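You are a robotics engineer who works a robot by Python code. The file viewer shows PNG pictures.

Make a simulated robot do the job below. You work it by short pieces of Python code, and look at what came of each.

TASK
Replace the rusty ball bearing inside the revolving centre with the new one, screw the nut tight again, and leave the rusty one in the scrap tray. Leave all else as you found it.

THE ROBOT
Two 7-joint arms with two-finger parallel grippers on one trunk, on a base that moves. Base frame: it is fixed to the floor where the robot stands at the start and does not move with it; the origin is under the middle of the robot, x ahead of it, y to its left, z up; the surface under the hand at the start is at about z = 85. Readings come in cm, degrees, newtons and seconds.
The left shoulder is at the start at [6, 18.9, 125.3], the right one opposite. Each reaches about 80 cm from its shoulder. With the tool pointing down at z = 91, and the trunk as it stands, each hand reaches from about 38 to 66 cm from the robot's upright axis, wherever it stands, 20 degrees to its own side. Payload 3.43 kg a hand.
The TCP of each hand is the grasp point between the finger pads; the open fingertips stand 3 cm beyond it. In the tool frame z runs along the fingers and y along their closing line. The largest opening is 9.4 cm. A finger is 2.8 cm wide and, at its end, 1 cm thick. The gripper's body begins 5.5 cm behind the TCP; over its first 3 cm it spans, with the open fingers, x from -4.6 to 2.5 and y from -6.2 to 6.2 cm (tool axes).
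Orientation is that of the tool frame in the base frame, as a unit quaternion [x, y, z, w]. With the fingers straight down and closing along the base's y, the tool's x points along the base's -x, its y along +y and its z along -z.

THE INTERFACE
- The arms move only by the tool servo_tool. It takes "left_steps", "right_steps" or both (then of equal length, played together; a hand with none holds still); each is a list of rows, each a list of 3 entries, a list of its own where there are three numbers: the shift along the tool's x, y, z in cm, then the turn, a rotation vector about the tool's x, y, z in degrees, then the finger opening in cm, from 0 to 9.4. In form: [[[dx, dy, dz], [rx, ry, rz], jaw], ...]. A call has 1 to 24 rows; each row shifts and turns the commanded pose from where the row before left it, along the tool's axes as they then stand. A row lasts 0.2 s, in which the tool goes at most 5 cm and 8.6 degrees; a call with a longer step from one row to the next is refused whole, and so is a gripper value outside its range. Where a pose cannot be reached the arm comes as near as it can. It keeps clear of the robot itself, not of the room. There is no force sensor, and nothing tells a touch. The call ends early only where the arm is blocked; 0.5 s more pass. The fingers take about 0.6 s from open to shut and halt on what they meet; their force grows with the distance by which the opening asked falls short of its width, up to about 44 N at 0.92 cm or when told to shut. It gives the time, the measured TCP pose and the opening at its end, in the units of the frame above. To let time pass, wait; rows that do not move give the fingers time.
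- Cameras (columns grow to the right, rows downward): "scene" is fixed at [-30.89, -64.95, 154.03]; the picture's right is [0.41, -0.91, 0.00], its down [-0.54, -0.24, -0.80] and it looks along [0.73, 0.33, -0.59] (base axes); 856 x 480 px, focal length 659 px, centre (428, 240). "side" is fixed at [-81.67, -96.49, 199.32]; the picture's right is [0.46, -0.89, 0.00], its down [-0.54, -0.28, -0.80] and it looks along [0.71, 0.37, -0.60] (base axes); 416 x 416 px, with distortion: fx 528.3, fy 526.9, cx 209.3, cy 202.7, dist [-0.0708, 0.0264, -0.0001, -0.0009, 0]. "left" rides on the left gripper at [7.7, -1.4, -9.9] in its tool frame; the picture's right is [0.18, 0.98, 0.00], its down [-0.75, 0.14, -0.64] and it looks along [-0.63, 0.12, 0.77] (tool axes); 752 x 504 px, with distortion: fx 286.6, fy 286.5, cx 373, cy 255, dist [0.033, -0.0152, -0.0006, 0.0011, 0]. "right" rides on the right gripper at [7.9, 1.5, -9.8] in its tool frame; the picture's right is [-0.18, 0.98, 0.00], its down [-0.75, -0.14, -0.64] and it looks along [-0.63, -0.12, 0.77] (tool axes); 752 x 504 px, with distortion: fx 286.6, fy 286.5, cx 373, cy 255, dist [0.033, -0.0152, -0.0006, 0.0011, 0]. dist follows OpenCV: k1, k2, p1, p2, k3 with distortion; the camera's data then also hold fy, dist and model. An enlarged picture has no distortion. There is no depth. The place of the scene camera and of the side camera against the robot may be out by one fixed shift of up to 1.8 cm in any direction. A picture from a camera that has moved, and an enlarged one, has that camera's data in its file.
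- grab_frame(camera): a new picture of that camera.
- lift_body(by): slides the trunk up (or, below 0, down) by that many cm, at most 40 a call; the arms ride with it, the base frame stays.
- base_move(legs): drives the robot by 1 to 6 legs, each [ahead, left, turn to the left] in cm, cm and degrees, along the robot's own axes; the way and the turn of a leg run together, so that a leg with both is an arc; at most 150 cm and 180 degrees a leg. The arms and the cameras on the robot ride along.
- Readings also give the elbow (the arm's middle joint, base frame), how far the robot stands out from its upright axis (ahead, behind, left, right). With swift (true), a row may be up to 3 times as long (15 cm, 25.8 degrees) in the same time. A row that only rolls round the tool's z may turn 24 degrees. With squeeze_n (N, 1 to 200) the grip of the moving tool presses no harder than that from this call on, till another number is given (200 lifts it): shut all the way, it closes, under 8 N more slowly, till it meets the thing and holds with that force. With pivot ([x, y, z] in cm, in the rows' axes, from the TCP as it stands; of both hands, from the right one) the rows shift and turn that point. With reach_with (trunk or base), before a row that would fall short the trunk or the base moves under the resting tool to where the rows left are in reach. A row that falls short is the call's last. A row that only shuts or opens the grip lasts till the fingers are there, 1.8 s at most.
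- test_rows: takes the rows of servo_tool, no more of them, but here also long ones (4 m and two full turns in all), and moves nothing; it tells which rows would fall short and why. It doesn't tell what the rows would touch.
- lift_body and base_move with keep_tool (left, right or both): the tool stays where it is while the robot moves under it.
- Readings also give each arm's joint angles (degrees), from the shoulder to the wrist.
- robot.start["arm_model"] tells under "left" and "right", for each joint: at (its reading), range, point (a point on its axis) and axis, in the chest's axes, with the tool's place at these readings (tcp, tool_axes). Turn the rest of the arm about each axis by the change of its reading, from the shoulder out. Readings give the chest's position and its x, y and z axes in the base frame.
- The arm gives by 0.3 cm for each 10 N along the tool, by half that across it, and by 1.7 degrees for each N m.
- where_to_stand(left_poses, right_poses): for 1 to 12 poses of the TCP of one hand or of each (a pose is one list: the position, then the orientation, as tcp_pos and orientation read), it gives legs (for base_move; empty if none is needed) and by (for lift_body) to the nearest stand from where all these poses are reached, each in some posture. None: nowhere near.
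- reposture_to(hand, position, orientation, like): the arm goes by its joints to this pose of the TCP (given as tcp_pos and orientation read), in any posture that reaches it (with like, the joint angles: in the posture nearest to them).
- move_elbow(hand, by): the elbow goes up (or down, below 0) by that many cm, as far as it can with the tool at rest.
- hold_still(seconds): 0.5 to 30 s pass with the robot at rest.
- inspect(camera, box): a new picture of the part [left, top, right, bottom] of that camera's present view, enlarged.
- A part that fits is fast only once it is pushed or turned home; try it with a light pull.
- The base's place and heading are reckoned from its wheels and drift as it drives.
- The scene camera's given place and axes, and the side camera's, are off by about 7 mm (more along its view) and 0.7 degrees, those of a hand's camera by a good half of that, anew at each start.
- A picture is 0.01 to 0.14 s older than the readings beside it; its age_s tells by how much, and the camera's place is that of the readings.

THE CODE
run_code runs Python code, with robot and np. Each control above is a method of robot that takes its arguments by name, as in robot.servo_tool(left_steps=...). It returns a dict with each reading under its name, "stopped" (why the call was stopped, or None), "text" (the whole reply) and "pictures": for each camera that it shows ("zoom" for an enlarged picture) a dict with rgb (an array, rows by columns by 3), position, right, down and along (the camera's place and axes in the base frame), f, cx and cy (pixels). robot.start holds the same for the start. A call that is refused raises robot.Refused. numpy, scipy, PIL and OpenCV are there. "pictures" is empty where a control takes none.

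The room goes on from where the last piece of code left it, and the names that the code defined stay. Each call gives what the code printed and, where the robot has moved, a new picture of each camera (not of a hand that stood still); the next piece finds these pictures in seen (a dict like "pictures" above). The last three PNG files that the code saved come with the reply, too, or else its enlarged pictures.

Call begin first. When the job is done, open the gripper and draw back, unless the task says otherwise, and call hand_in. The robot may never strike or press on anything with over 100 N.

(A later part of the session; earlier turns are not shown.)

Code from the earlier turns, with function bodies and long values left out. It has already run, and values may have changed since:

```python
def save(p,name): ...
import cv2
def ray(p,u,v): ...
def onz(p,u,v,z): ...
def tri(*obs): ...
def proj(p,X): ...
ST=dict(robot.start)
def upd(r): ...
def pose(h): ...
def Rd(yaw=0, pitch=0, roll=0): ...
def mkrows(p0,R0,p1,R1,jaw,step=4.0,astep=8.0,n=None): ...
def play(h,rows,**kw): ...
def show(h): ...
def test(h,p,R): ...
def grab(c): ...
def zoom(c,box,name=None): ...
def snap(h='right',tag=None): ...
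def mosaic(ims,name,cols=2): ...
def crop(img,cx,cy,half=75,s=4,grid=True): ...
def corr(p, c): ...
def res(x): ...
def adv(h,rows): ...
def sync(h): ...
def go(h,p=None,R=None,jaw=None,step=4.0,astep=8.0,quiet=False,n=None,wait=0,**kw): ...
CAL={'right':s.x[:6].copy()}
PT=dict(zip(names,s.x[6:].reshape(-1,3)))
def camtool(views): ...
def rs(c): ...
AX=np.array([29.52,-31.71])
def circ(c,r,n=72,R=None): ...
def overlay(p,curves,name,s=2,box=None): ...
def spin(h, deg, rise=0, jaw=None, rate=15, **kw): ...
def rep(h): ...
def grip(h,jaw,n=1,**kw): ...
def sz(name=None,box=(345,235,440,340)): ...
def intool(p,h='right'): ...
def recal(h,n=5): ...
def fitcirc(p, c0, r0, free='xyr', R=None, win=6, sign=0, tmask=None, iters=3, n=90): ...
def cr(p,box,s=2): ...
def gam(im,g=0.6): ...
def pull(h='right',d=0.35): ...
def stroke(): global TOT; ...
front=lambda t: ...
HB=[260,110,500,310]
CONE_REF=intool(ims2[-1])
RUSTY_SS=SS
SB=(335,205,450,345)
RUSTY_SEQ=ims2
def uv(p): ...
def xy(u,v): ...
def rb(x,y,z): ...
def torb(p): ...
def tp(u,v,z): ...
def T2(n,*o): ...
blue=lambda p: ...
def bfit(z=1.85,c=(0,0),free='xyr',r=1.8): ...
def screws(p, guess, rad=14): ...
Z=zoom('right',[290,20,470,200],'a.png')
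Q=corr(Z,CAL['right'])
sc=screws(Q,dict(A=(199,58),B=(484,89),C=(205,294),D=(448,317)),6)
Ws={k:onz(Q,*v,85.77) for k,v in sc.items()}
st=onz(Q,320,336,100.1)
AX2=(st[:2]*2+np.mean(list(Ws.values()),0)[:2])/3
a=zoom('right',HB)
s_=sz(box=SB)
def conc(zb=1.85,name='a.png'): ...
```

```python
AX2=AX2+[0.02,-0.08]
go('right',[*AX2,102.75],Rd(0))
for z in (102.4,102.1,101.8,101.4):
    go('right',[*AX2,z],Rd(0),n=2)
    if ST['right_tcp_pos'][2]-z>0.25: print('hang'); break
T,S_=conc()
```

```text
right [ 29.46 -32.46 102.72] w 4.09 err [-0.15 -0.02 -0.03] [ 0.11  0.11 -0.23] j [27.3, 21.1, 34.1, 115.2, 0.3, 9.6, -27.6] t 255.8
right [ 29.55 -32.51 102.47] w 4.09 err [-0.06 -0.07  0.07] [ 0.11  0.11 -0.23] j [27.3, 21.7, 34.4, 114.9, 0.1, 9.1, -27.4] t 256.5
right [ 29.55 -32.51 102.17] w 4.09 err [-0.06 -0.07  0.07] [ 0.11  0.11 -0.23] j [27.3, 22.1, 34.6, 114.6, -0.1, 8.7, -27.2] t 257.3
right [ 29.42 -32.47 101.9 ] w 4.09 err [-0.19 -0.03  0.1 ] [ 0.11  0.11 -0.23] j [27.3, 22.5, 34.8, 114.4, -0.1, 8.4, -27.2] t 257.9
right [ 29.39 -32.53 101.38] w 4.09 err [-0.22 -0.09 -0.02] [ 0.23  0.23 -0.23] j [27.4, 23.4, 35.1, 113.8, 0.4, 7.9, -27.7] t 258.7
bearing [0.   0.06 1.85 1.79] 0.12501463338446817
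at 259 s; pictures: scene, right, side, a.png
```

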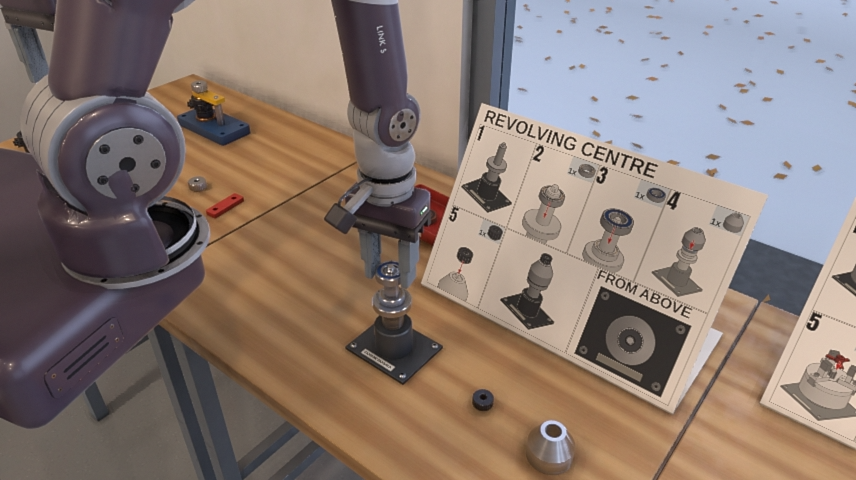

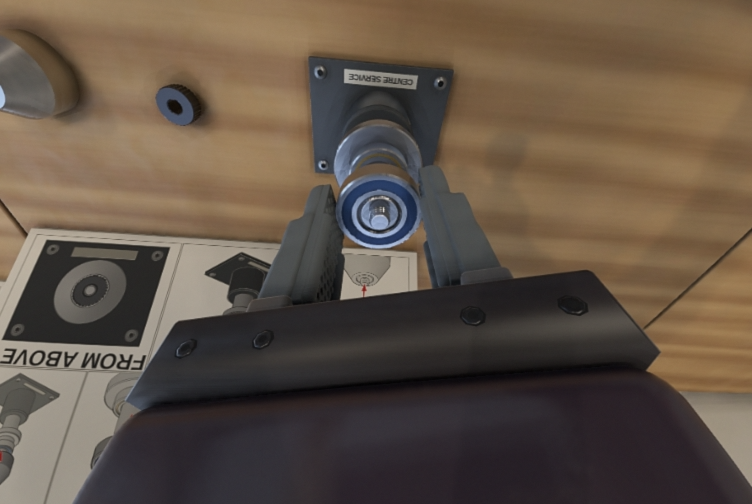

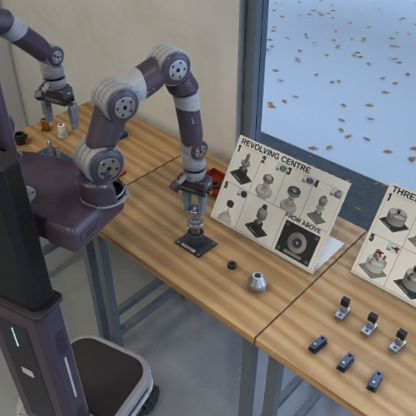

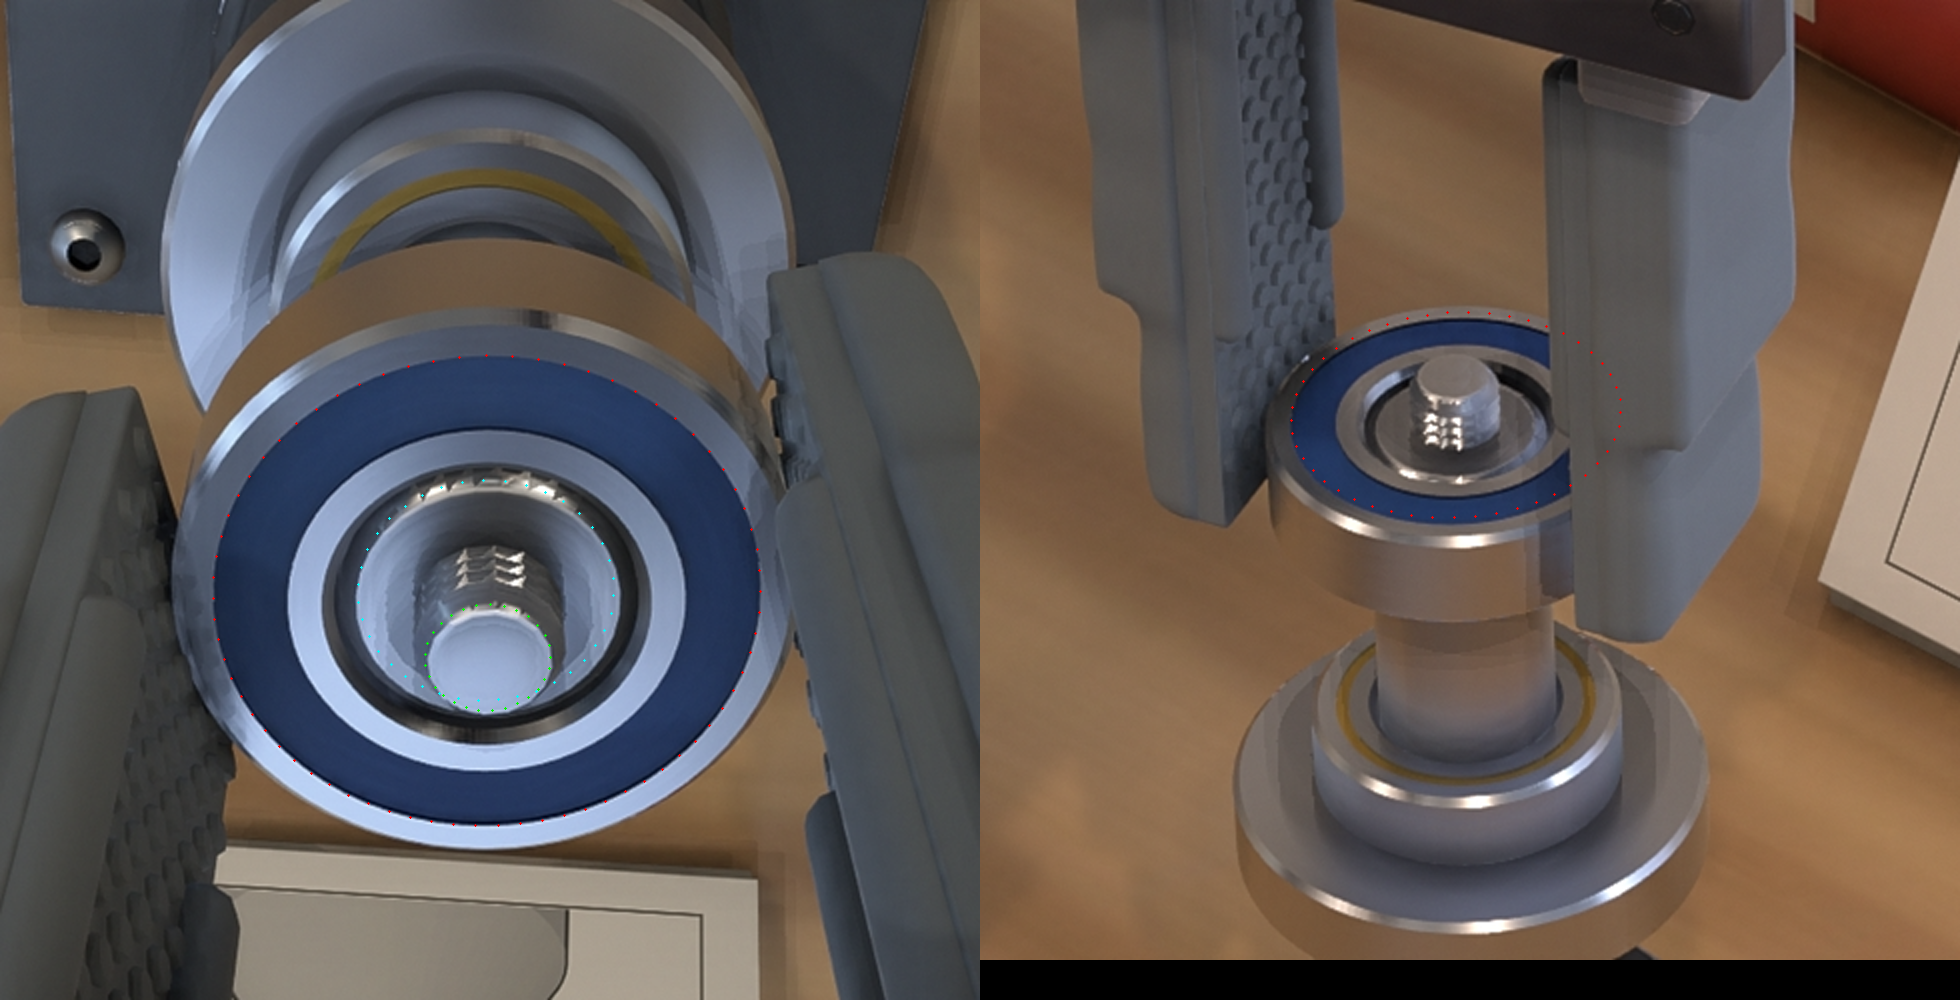

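```python
for z in (100.4,99.4,98.9,98.6,98.35,98.1):
    go('right',[*AX2,z],Rd(0),step=0.3)
    if ST['right_tcp_pos'][2]-z>0.3: print('stop'); break
T,S_=conc()
```

```text
right [ 29.52 -32.45 100.41] w 4.09 err [-0.09 -0.01  0.01] [ 0.11  0.11 -0.23] j [27.3, 24.9, 35.9, 112.9, 0.1, 6.4, -27.5] t 259.7
right [ 29.52 -32.58  99.44] w 4.09 err [-0.09 -0.14  0.04] [ 0.11  0.11 -0.23] j [27.3, 26.7, 36.5, 111.7, 0.5, 5.3, -27.8] t 260.9
right [ 29.47 -32.6   98.96] w 4.09 err [-0.14 -0.16  0.06] [ 0.23  0.23 -0.23] j [27.4, 27.5, 36.9, 111.1, 0.5, 4.7, -27.9] t 261.6
right [ 29.39 -32.57  98.65] w 4.09 err [-0.22 -0.13  0.05] [ 0.11  0.11 -0.23] j [27.4, 28.0, 37.2, 110.7, 0.6, 4.2, -27.9] t 262.3
right [ 29.39 -32.57  98.64] w 4.09 err [-0.22 -0.13  0.29] [ 0.    0.   -0.23] j [27.4, 28.2, 37.2, 110.6, 0.1, 4.0, -27.5] t 262.9
right [ 29.49 -32.48  98.53] w 4.12 err [-0.12 -0.04  0.43] [ 0.   -0.11 -0.34] j [27.3, 28.3, 37.3, 110.6, 0.2, 3.7, -27.3] t 263.4
stop
bearing [-0.04  0.05  1.85  1.81] 0.1398707949960714
at 263 s; pictures: scene, right, side, a.png
```

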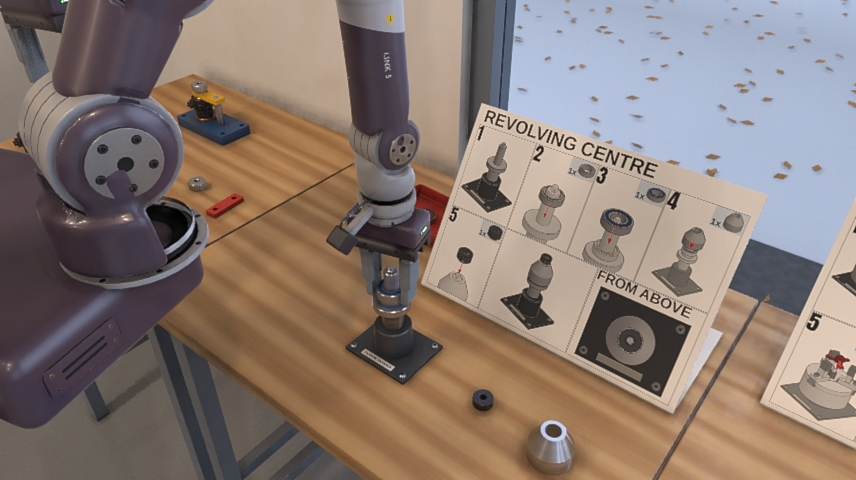

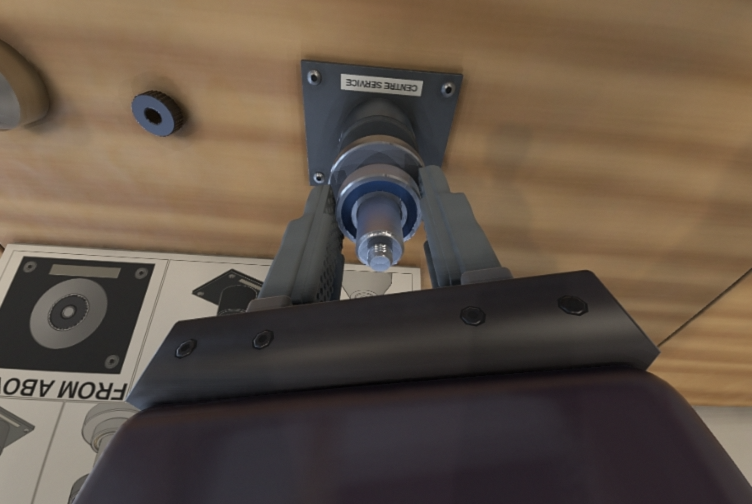

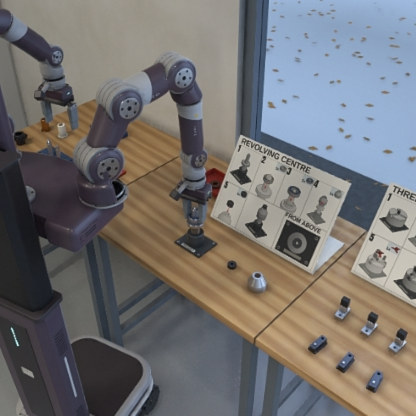

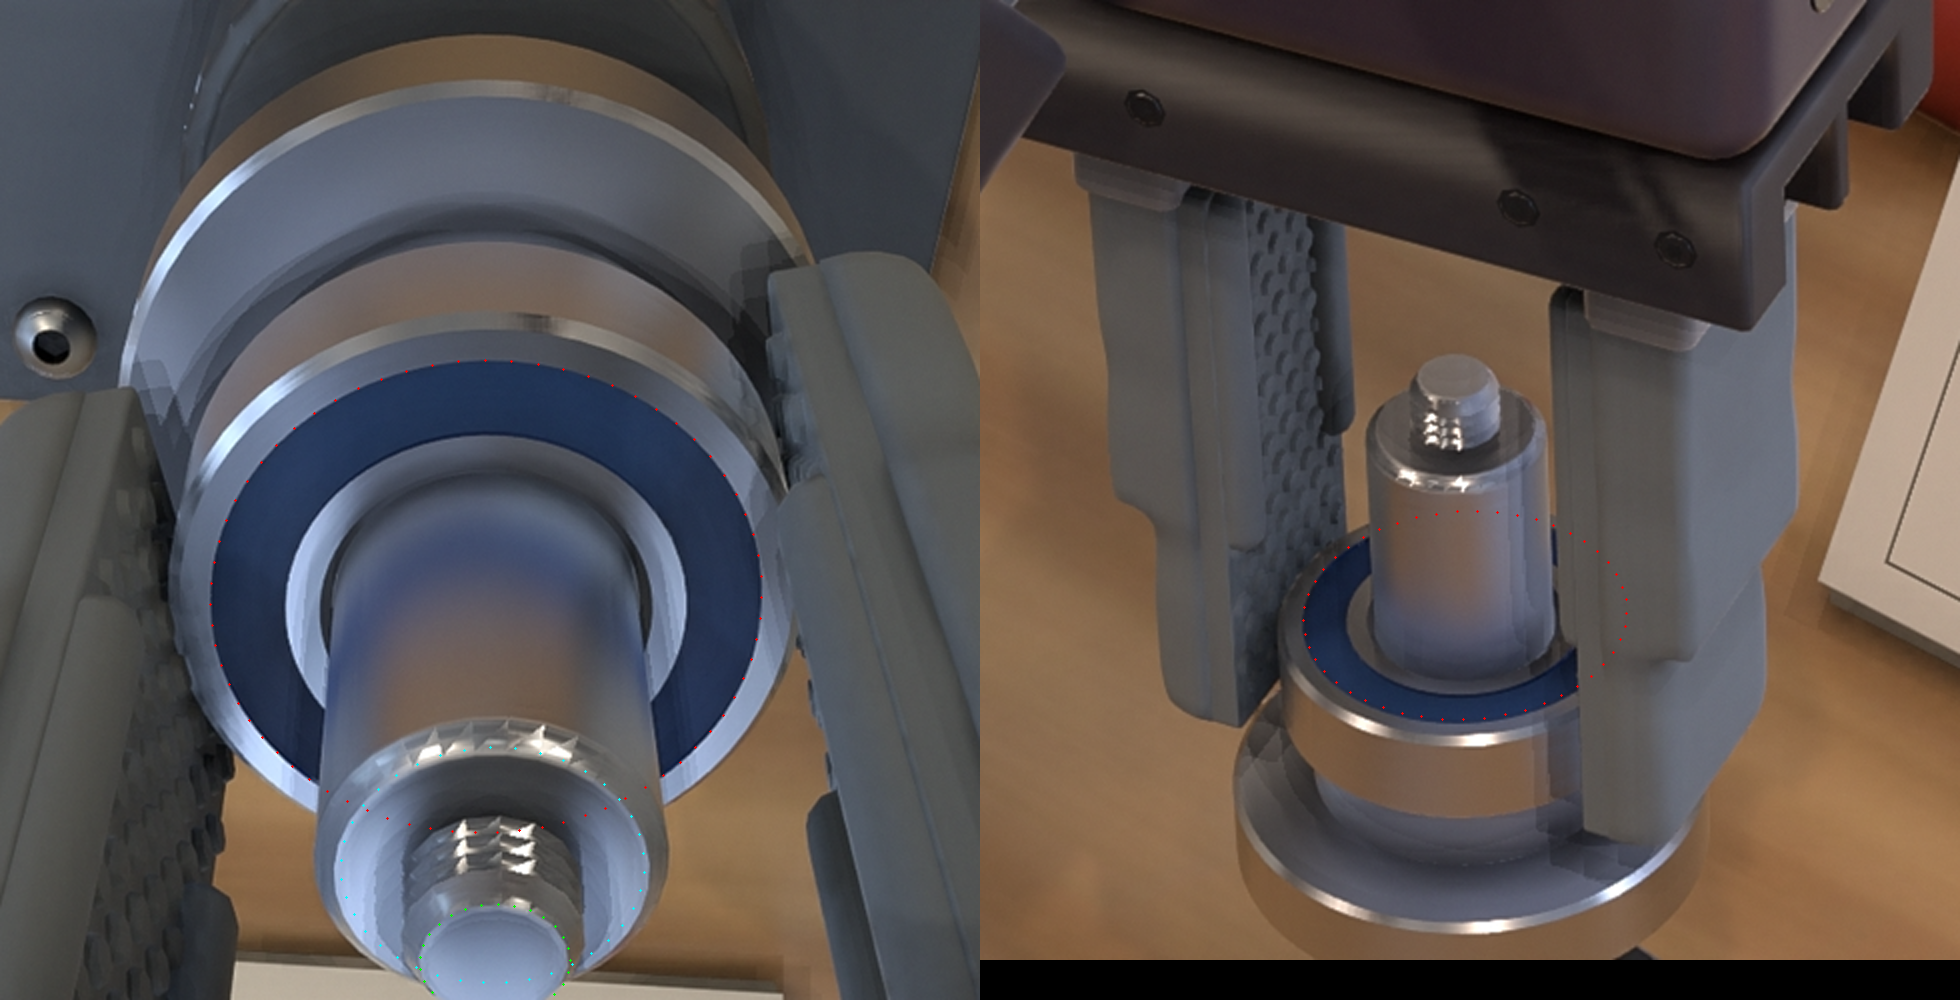

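```python
grip('right',6.2); sync('right')
go('right',[*AX2,102],Rd(0),step=1.5)
go('right',[*AX2,107],Rd(0),step=2.5)
SS=sz()
mosaic([gam(cr(x,[310,110,540,400],4),0.8) for x in (RUSTY_SS,SS)],'a.png',2)
CONE=np.array([21.0,-57.1])+(AX2-AX); NUT=np.array([25,-47.])+(AX2-AX)
go('right',[*CONE,107],Rd(0),jaw=7.6)
go('right',[*CONE,96],Rd(0))
ZH=zoom('right',[290,70,470,250],'b.png'); q=corr(ZH,CAL['right'])
v,e=fitcirc(q,[*CONE,89.62],1.5,win=25); print(v,e)
overlay(q,[circ(v[:3],v[3])],'b.png',1)
```

```text
right [ 29.54 -32.44  98.07] w 6.17 err [-0.07 -0.   -0.03] [ 0.    0.   -0.34] j [27.2, 28.8, 37.6, 110.3, 0.4, 3.2, -27.5] t 264.2
right [ 29.66 -32.49 102.01] w 6.17 err [ 0.05 -0.05  0.01] [ 0.   -0.11  0.23] j [27.2, 22.0, 34.9, 114.5, 0.1, 8.3, -27.7] t 265.2
right [ 29.66 -32.43 107.11] w 6.17 err [0.05 0.01 0.11] [0.   0.   0.23] j [26.9, 14.3, 30.6, 118.4, 0.0, 16.5, -27.3] t 266.7
right [ 21.24 -57.9  107.08] w 7.6 err [ 0.15 -0.07  0.08] [ 0.11 -0.11  0.34] j [66.0, 34.0, 20.7, 90.3, 0.2, 34.9, -66.6] t 268.7
right [ 21.27 -57.98  96.15] w 7.6 err [ 0.18 -0.15  0.15] [0.11 0.   0.34] j [65.8, 48.4, 25.1, 82.7, 0.2, 23.9, -66.3] t 269.8
[ 20.91 -57.63  89.62   1.26] 2.64007438595248
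at 270 s; pictures: scene, right, side, a.png, b.png
```

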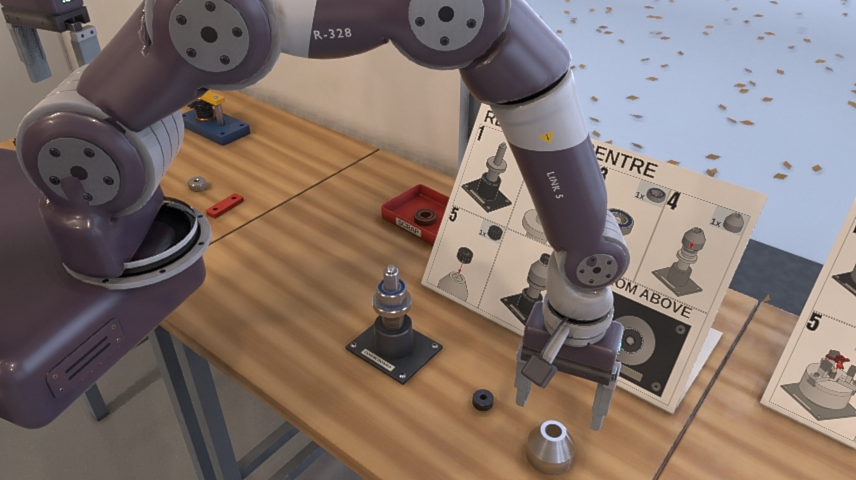

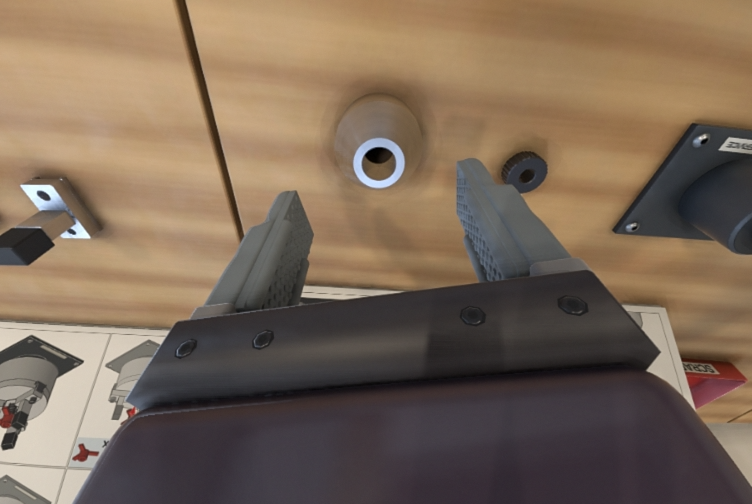

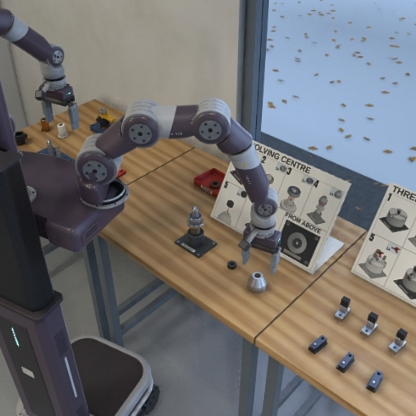

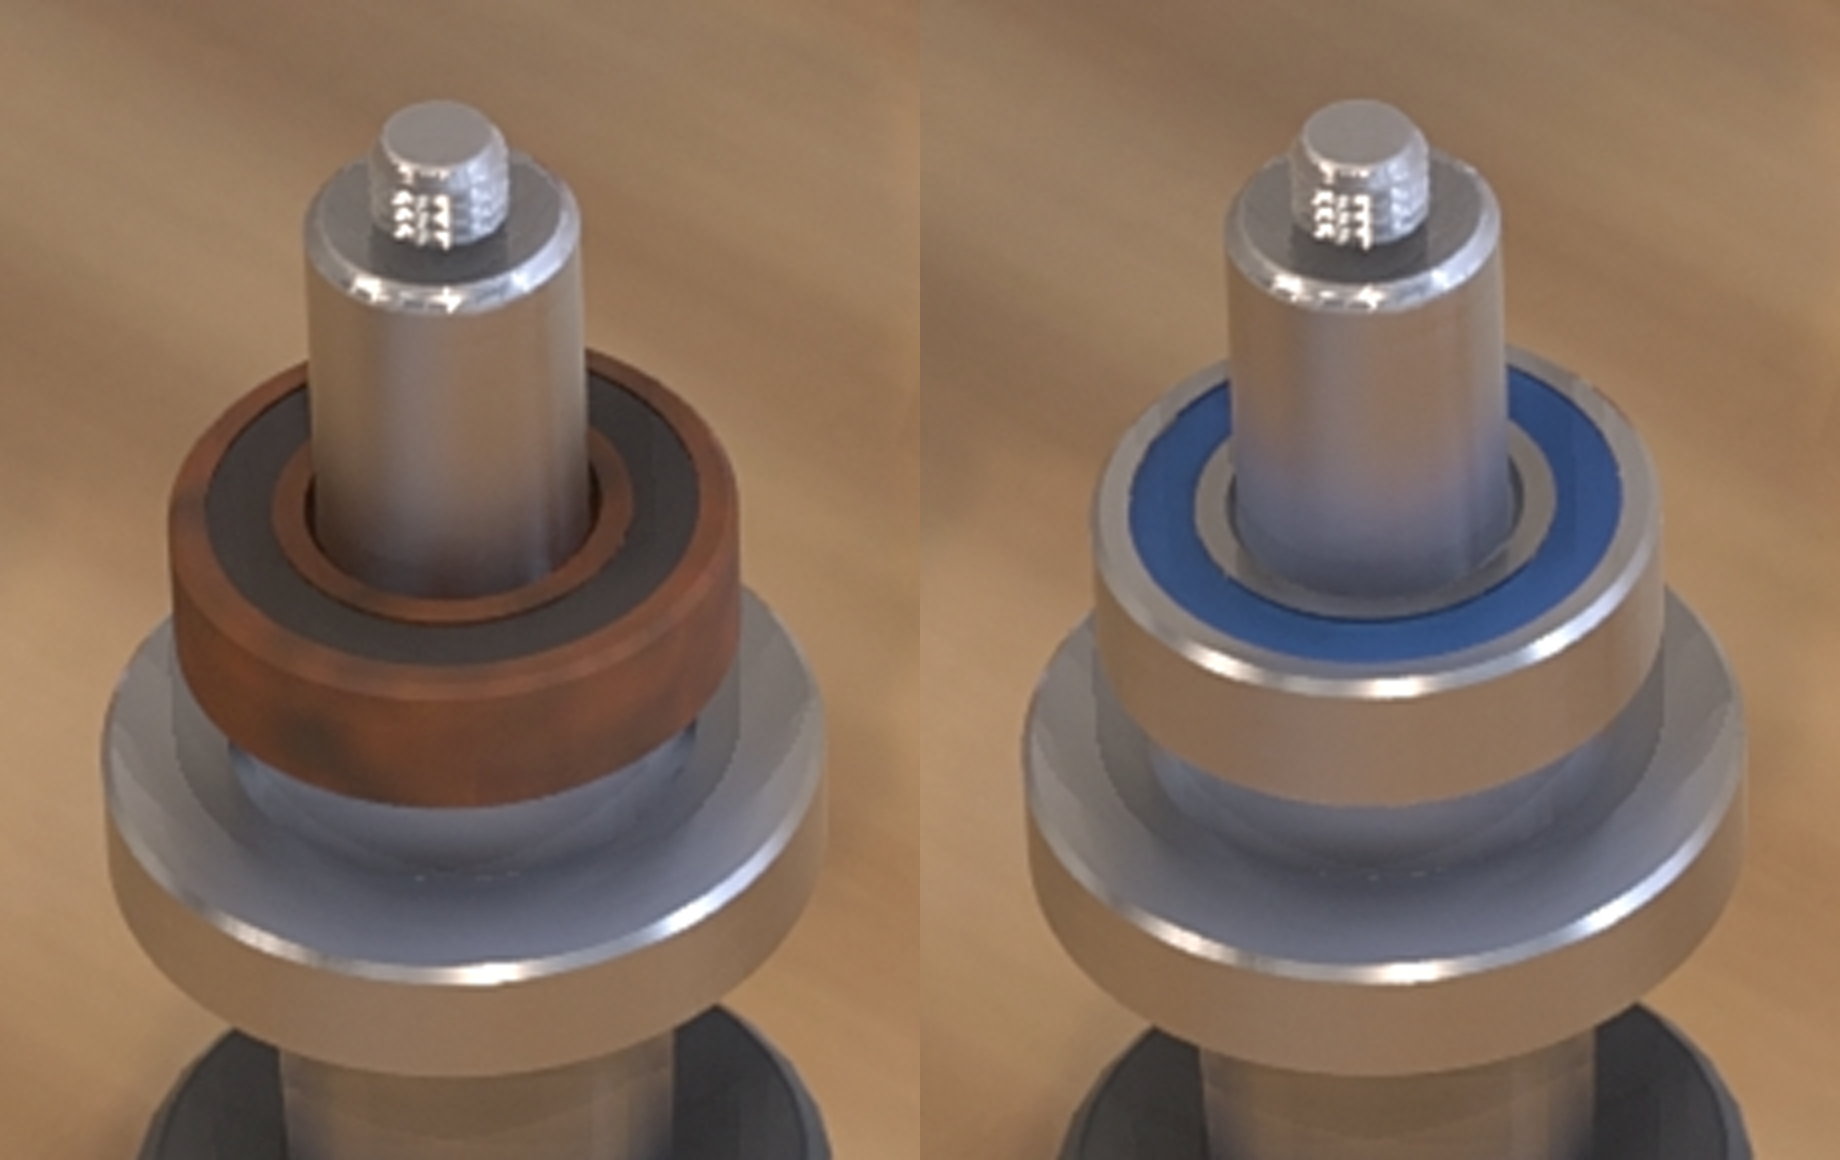

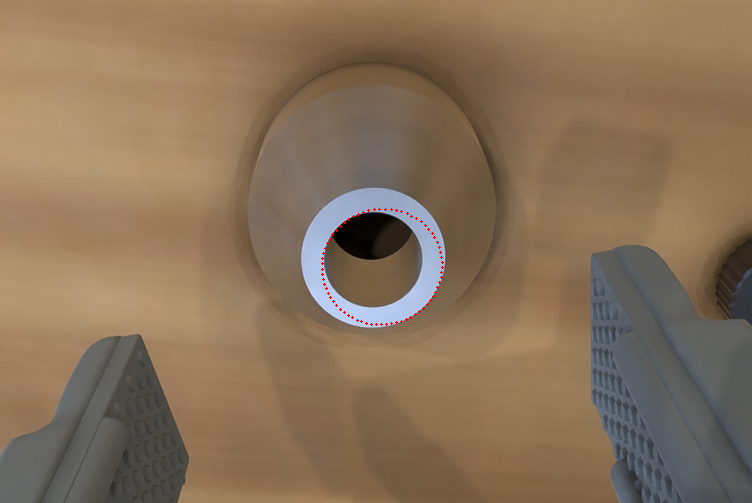

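```python
v,e=fitcirc(q,[*CONE,89.62],1.5,win=20,sign=-1); print(v,e)
recal('right',2); CONE=v[:2]
go('right',[*CONE,91],Rd(0),step=2)
go('right',[*CONE,88.1],Rd(0),step=1)
def cfit(z=-1.55):
    Z=zoom('right',HB); T=intool(Z); v,e=fitcirc(T,[0,0,z],1.5,win=16,sign=-1); v2,e2=fitcirc(T,v[:3],1.5,free='xyz',win=6,sign=-1); print('cone',v,round(e,2),v2); return T,v
T,v=cfit(); overlay(T,[circ(v[:3],v[3])],'b.png',1)
```

```text
[ 20.7  -57.78  89.62   1.49] 0.12731525872699923
recal [ 0.16 -0.11  0.12] [ 0.11 -0.06  0.34]
right [ 20.71 -57.8   91.  ] w 7.6 err [ 0.01 -0.02  0.  ] [-0.11 -0.23 -0.23] j [66.5, 56.0, 26.4, 78.0, 0.3, 19.3, -66.7] t 270.9
right [ 20.66 -57.73  88.06] w 7.6 err [-0.04  0.05 -0.04] [-0.11 -0.23 -0.23] j [66.6, 61.3, 26.3, 74.0, 0.3, 18.0, -66.7] t 271.9
cone [-0.08  0.1  -1.55  1.49] 0.16 [-0.1   0.1  -1.52  1.5 ]
at 272 s; pictures: scene, right, side, b.png
```

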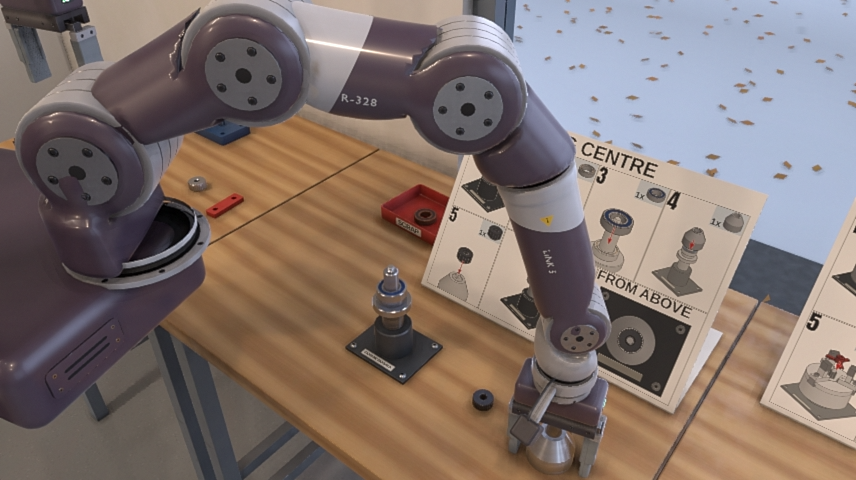

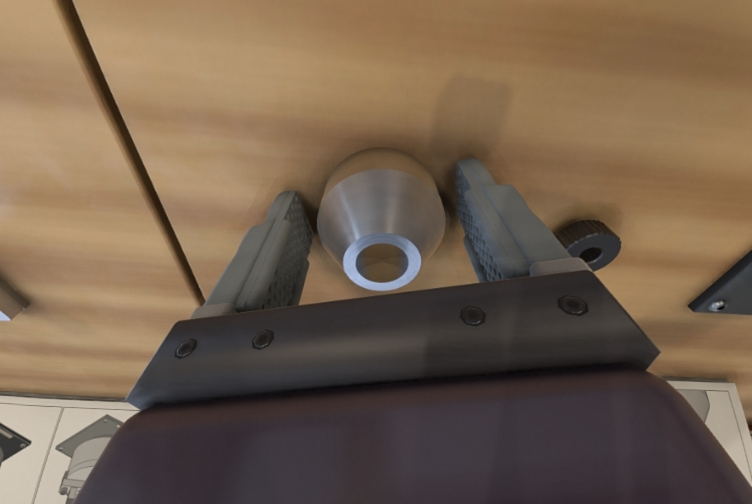

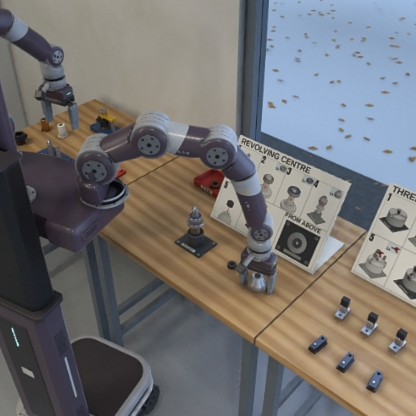

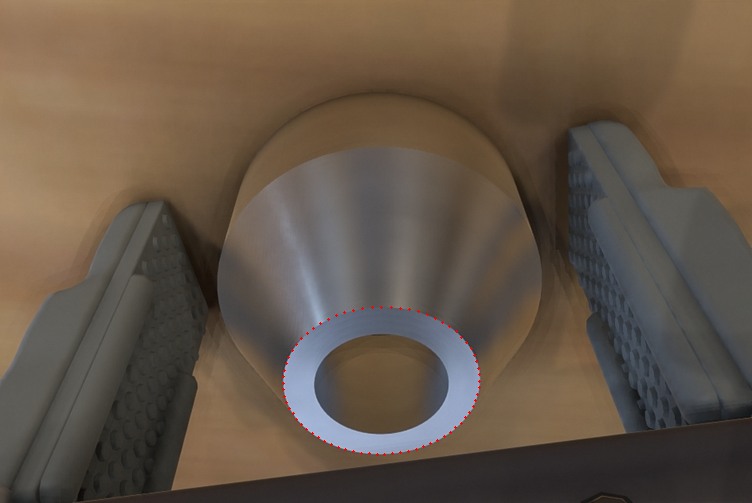

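```python
grip('right',0,squeeze_n=30); T,v=cfit()
go('right',[*CONE,90],Rd(0),step=0.7); T,v=cfit()
go('right',[*CONE,107],Rd(0),step=2.5)
AX3=np.array([29.52,-32.44]); TC=AX3+[v[0],-v[1]]; print(TC)
go('right',[*TC,107],Rd(0),step=2.5)
go('right',[*TC,105],Rd(0),step=1)
recal('right',3)
go('right',[*TC,103.6],Rd(0),step=0.7)
go('right',[*TC,102.6],Rd(0),step=0.5)
T,v=cfit(); s_=sz(box=SB)
mosaic([gam(cr(x,[150,0,600,470],2),0.8) for x in (CONE_REF,T)],'a.png',2); save(s_,'b.png')
g=dict(C=(236,121))
print(screws(CONE_REF,g),screws(T,g))
```

```text
right [ 20.66 -57.69  88.04] w 5.51 err [-0.04  0.09 -0.06] [ 0.   -0.11 -0.34] j [66.5, 61.4, 26.3, 73.9, 0.2, 18.3, -66.6] t 273.2
cone [-0.07  0.04 -1.55  1.5 ] 0.15 [-0.09  0.04 -1.53  1.5 ]
right [ 20.58 -57.76  89.98] w 5.51 err [-0.12  0.02 -0.02] [ 0.   -0.11 -0.34] j [66.5, 57.8, 26.4, 76.5, 0.2, 19.1, -66.6] t 274.2
cone [-0.07  0.04 -1.55  1.5 ] 0.13 [-0.08  0.04 -1.53  1.5 ]
right [ 20.53 -57.82 106.95] w 5.51 err [-0.17 -0.04 -0.05] [ 0.   -0.11 -0.34] j [66.6, 32.9, 22.2, 90.4, 0.1, 34.3, -66.6] t 276.1
[ 29.45 -32.48]
right [ 29.51 -32.37 106.77] w 5.51 err [ 0.06  0.11 -0.23] [ 0.   -0.11 -0.34] j [27.2, 13.0, 33.3, 117.1, 0.0, 16.6, -27.2] t 278.9
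right [ 29.49 -32.35 104.8 ] w 5.51 err [ 0.04  0.13 -0.2 ] [ 0.    0.   -0.34] j [27.2, 16.0, 35.1, 115.5, 0.0, 13.3, -27.0] t 280.0
recal [-0.03  0.07 -0.16] [ 0.   -0.08 -0.34]
right [ 29.58 -32.58 103.48] w 5.51 err [ 0.13 -0.1  -0.12] [0.   0.11 0.11] j [27.2, 18.1, 36.2, 114.3, 0.0, 11.4, -27.6] t 280.8
right [ 29.58 -32.51 102.63] w 5.51 err [ 0.13 -0.03  0.03] [0.   0.   0.11] j [27.2, 19.5, 36.9, 113.4, -0.1, 10.1, -27.6] t 281.9
cone [-0.07  0.05 -1.55  1.5 ] 0.15 [-0.09  0.04 -1.52  1.5 ]
{'C': (np.float64(236.48424692466716), np.float64(123.32018825325595))} {'C': (np.float64(236.67978012614824), np.float64(122.18258325671265))}
at 282 s; pictures: scene, right, side, a.png, b.png
```

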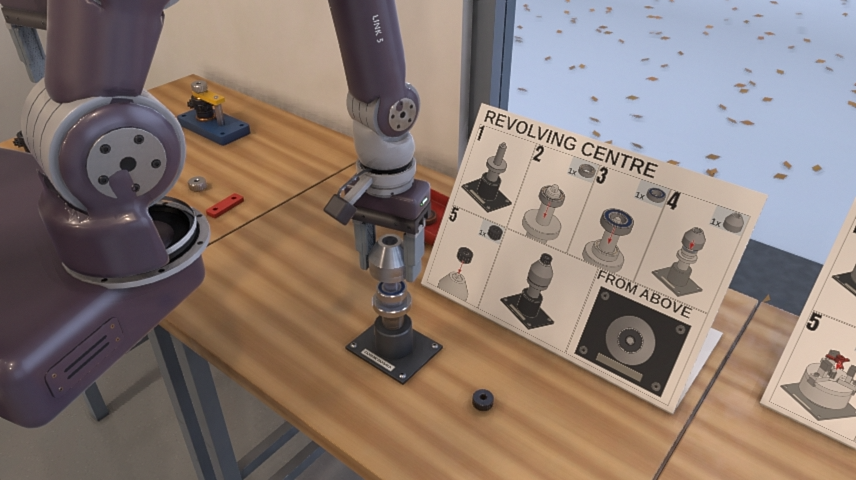

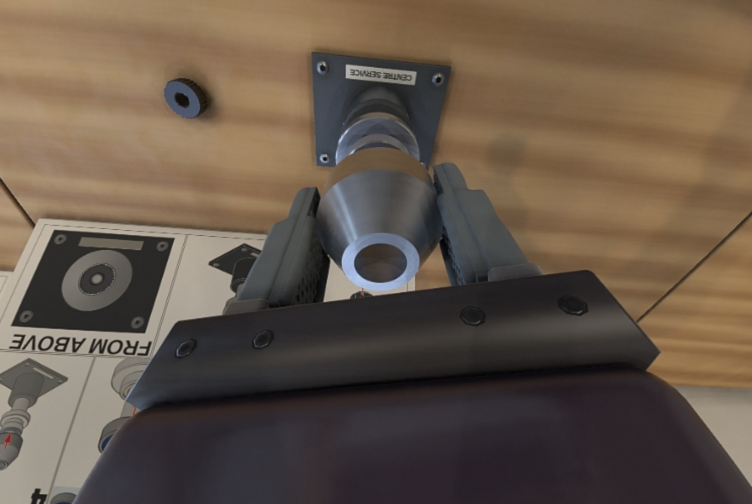

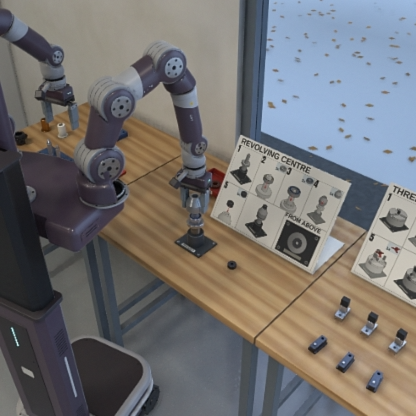

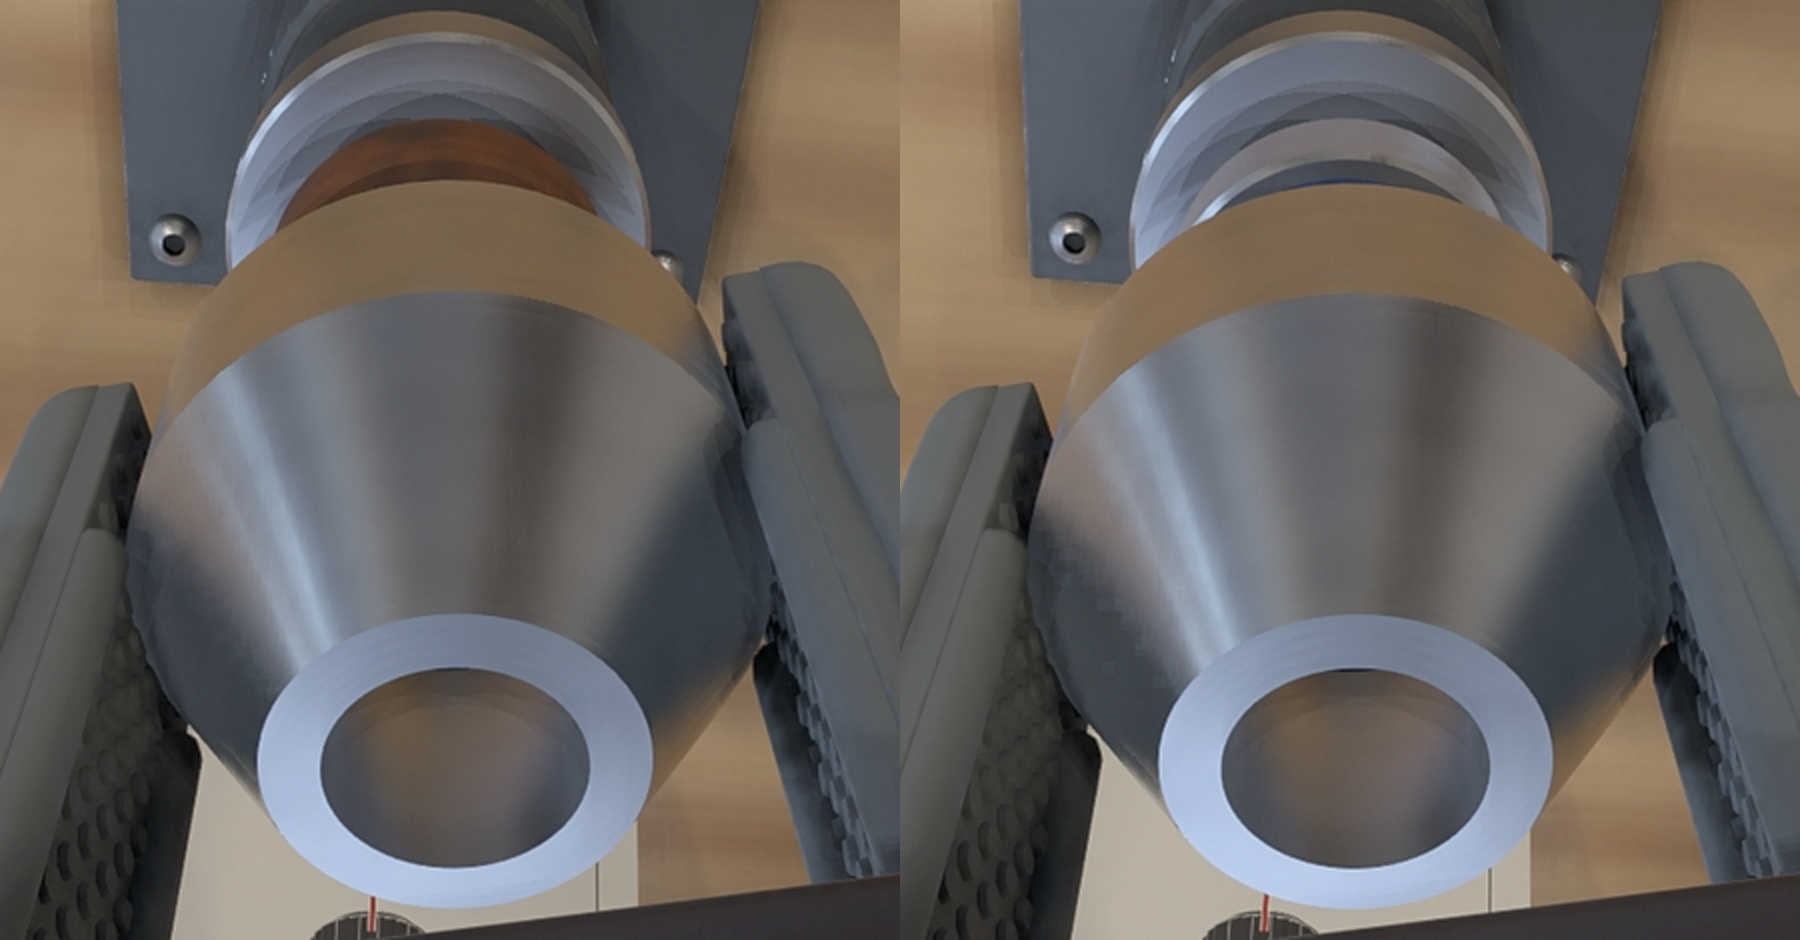

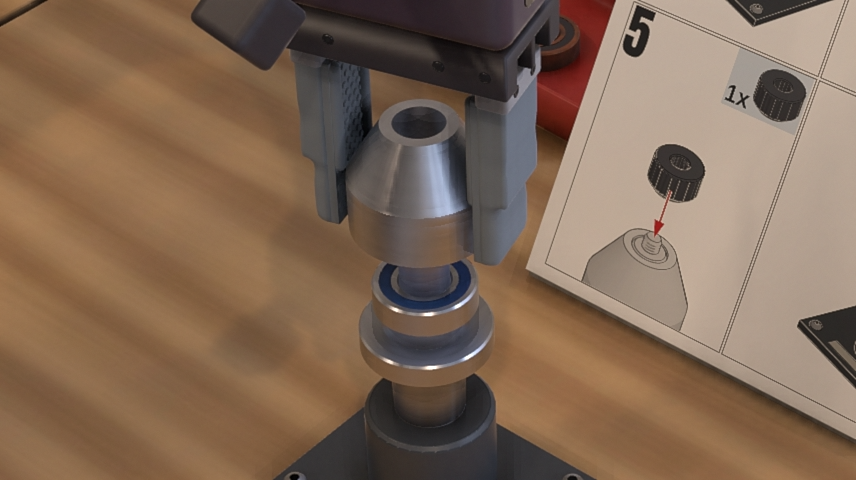

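```python
for z in (101.6,101.0,100.6,100.2,99.8,99.4,99.0,98.5,98.1,97.8,97.55,97.35):
    go('right',[*TC,z],Rd(0),step=0.25)
    if ST['right_tcp_pos'][2]-z>0.3: print('stop'); break
T,v=cfit(); save(T,'a.png'); s_=sz('b.png')
```

```text
right [ 29.56 -32.53 101.81] w 5.51 err [ 0.11 -0.05  0.21] [0.   0.   0.11] j [27.3, 21.1, 37.7, 112.5, -0.1, 8.6, -27.7] t 283.0
right [ 29.48 -32.36 101.02] w 5.51 err [0.03 0.12 0.02] [0.   0.   0.11] j [27.3, 22.1, 38.3, 112.0, -0.1, 7.6, -27.6] t 283.9
right [ 29.45 -32.51 100.55] w 5.51 err [-0.   -0.03 -0.05] [0.   0.   0.11] j [27.4, 22.8, 38.6, 111.5, 0.0, 7.1, -27.7] t 284.6
right [ 29.63 -32.46 100.18] w 5.51 err [ 0.18  0.02 -0.02] [0.   0.11 0.11] j [27.3, 23.5, 38.8, 111.0, -0.1, 6.6, -27.5] t 285.5
right [ 29.5  -32.44  99.83] w 5.51 err [0.05 0.04 0.03] [0.   0.   0.11] j [27.3, 24.2, 39.2, 110.6, -0.1, 6.1, -27.5] t 286.1
right [ 29.37 -32.53  99.35] w 5.51 err [-0.08 -0.05 -0.05] [0.   0.11 0.11] j [27.2, 24.9, 39.4, 110.1, -0.2, 5.6, -27.4] t 286.8
right [ 29.44 -32.46  98.93] w 5.51 err [-0.01  0.02 -0.07] [0.   0.   0.11] j [27.3, 25.6, 39.7, 109.6, -0.1, 5.0, -27.5] t 287.5
right [ 29.49 -32.5   98.47] w 5.51 err [ 0.04 -0.02 -0.03] [0.   0.   0.11] j [27.3, 26.5, 40.1, 109.0, -0.1, 4.4, -27.6] t 288.2
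right [ 29.4  -32.56  98.05] w 5.51 err [-0.05 -0.08 -0.05] [0.   0.   0.11] j [27.4, 27.1, 40.3, 108.7, -0.1, 3.9, -27.7] t 289.1
right [ 29.41 -32.51  97.9 ] w 5.51 err [-0.04 -0.03  0.1 ] [0.   0.   0.11] j [27.4, 27.5, 40.5, 108.3, -0.1, 3.6, -27.7] t 289.7
right [ 29.5  -32.49  97.81] w 5.51 err [ 0.05 -0.01  0.26] [ 0.   -0.23  0.23] j [27.3, 27.8, 40.5, 108.1, 0.0, 3.5, -27.7] t 290.1
right [ 29.5  -32.49  97.81] w 5.51 err [ 0.05 -0.01  0.46] [-0.11 -0.23  0.23] j [27.4, 27.8, 40.5, 108.1, 0.1, 3.5, -27.9] t 290.5
stop
cone [-0.07  0.04 -1.55  1.5 ] 0.16 [-0.09  0.04 -1.53  1.5 ]
at 291 s; pictures: scene, right, side, a.png, b.png
```

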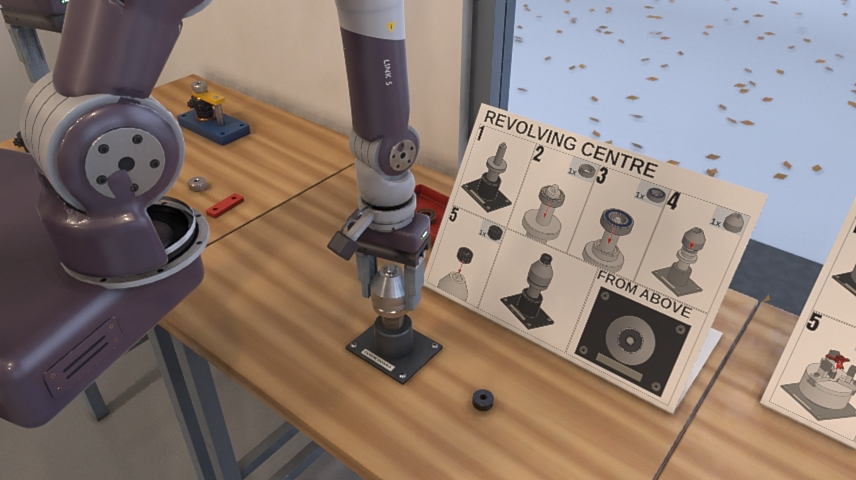

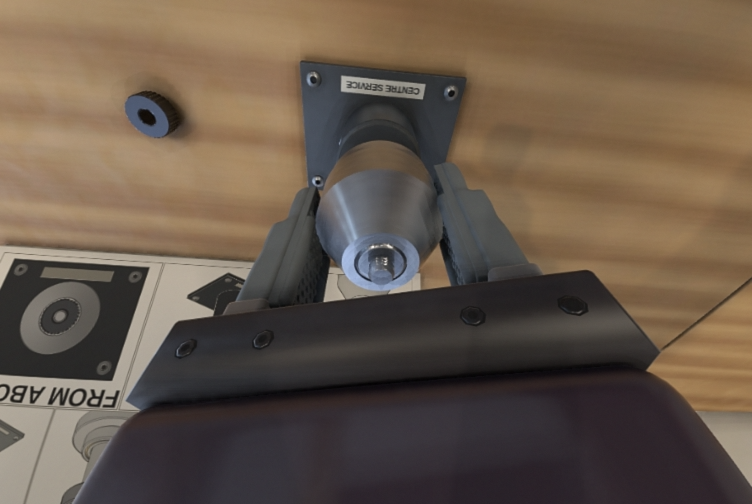

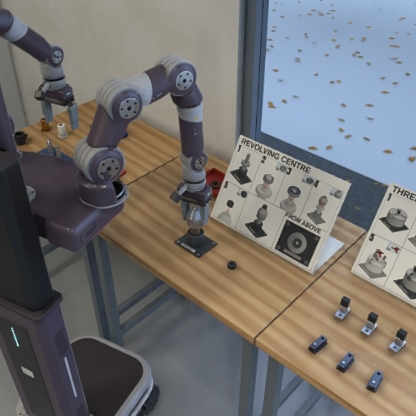

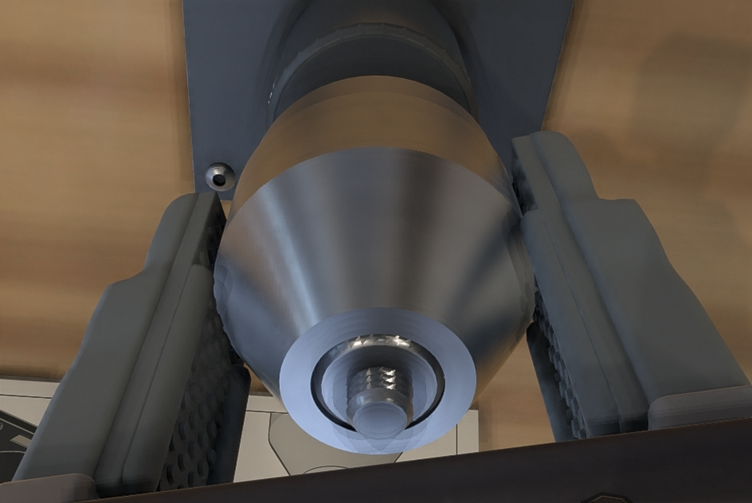

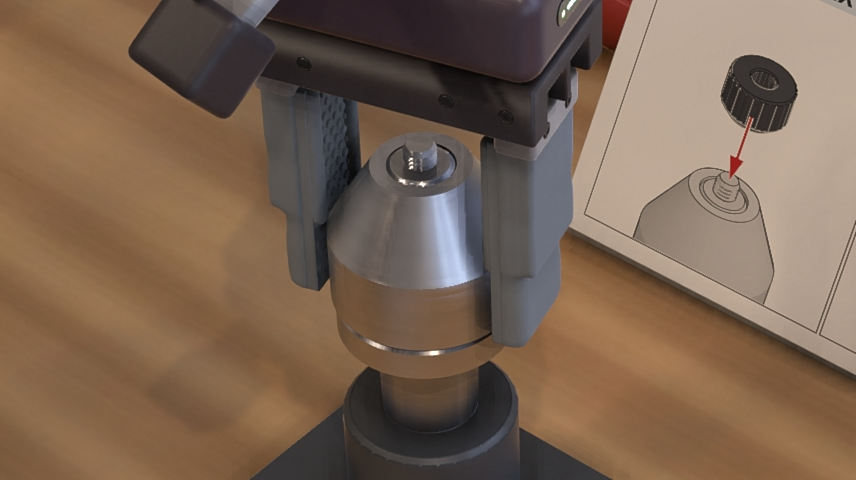

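```python
grip('right',7.4); sync('right')
go('right',[*AX3,102],Rd(0),step=1.5)
go('right',[*AX3,107],Rd(0),step=2.5)
CONE_SS=sz('a.png')
NUT=np.array([24.85,-47.65])
go('right',[*NUT,107],Rd(0),jaw=4.6)
go('right',[*NUT,92],Rd(0),step=3)
recal('right',3)
def nfit(z=1.76,c=(0,0),win=14):
    Z=zoom('right',[280,130,470,290]); T=intool(Z)
    v,e=fitcirc(T,[*c,z],1.38,win=win,sign=1,tmask=lambda t:(t>100)&(t<260),free='xy'); v2,e2=fitcirc(T,v[:3],0.57,win=8,sign=0,free='xy'); print('nut',v,round(e,2),v2,round(e2,2)); return T,v,v2
T,v,v2=nfit(92-86.3,win=25); overlay(T,[circ(v[:3],v[3]),circ(v2[:3],v2[3])],'b.png',1)
```

```text
right [ 29.45 -32.44  97.34] w 7.42 err [-0.    0.04 -0.01] [-0.11  0.23  0.11] j [27.3, 28.3, 41.2, 107.4, -3.3, 3.1, -24.4] t 291.2
right [ 29.5  -32.41 101.92] w 7.42 err [-0.02  0.03 -0.08] [-0.11  0.11  0.11] j [27.0, 21.4, 36.9, 113.2, -1.1, 8.4, -26.3] t 292.4
right [ 29.53 -32.41 106.99] w 7.42 err [ 0.01  0.03 -0.01] [-0.23  0.11  0.11] j [27.0, 13.5, 32.6, 117.5, -0.6, 16.3, -26.9] t 293.4
right [ 24.84 -47.61 107.02] w 4.6 err [-0.01  0.04  0.02] [ 0.23 -0.11  0.11] j [53.7, 22.4, 28.0, 104.8, 0.3, 24.8, -54.2] t 294.7
right [ 24.93 -47.73  92.11] w 4.6 err [ 0.08 -0.08  0.11] [-0.11  0.11 -0.11] j [53.6, 45.7, 35.0, 90.4, -0.5, 8.9, -53.3] t 296.2
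recal [ 0.03 -0.    0.04] [-0.04  0.04  0.04]
nut [-0.03  0.18  5.7   1.38] 1.31 [-0.04  0.16  5.7   0.57] 1.0
at 296 s; pictures: scene, right, side, a.png, b.png
```

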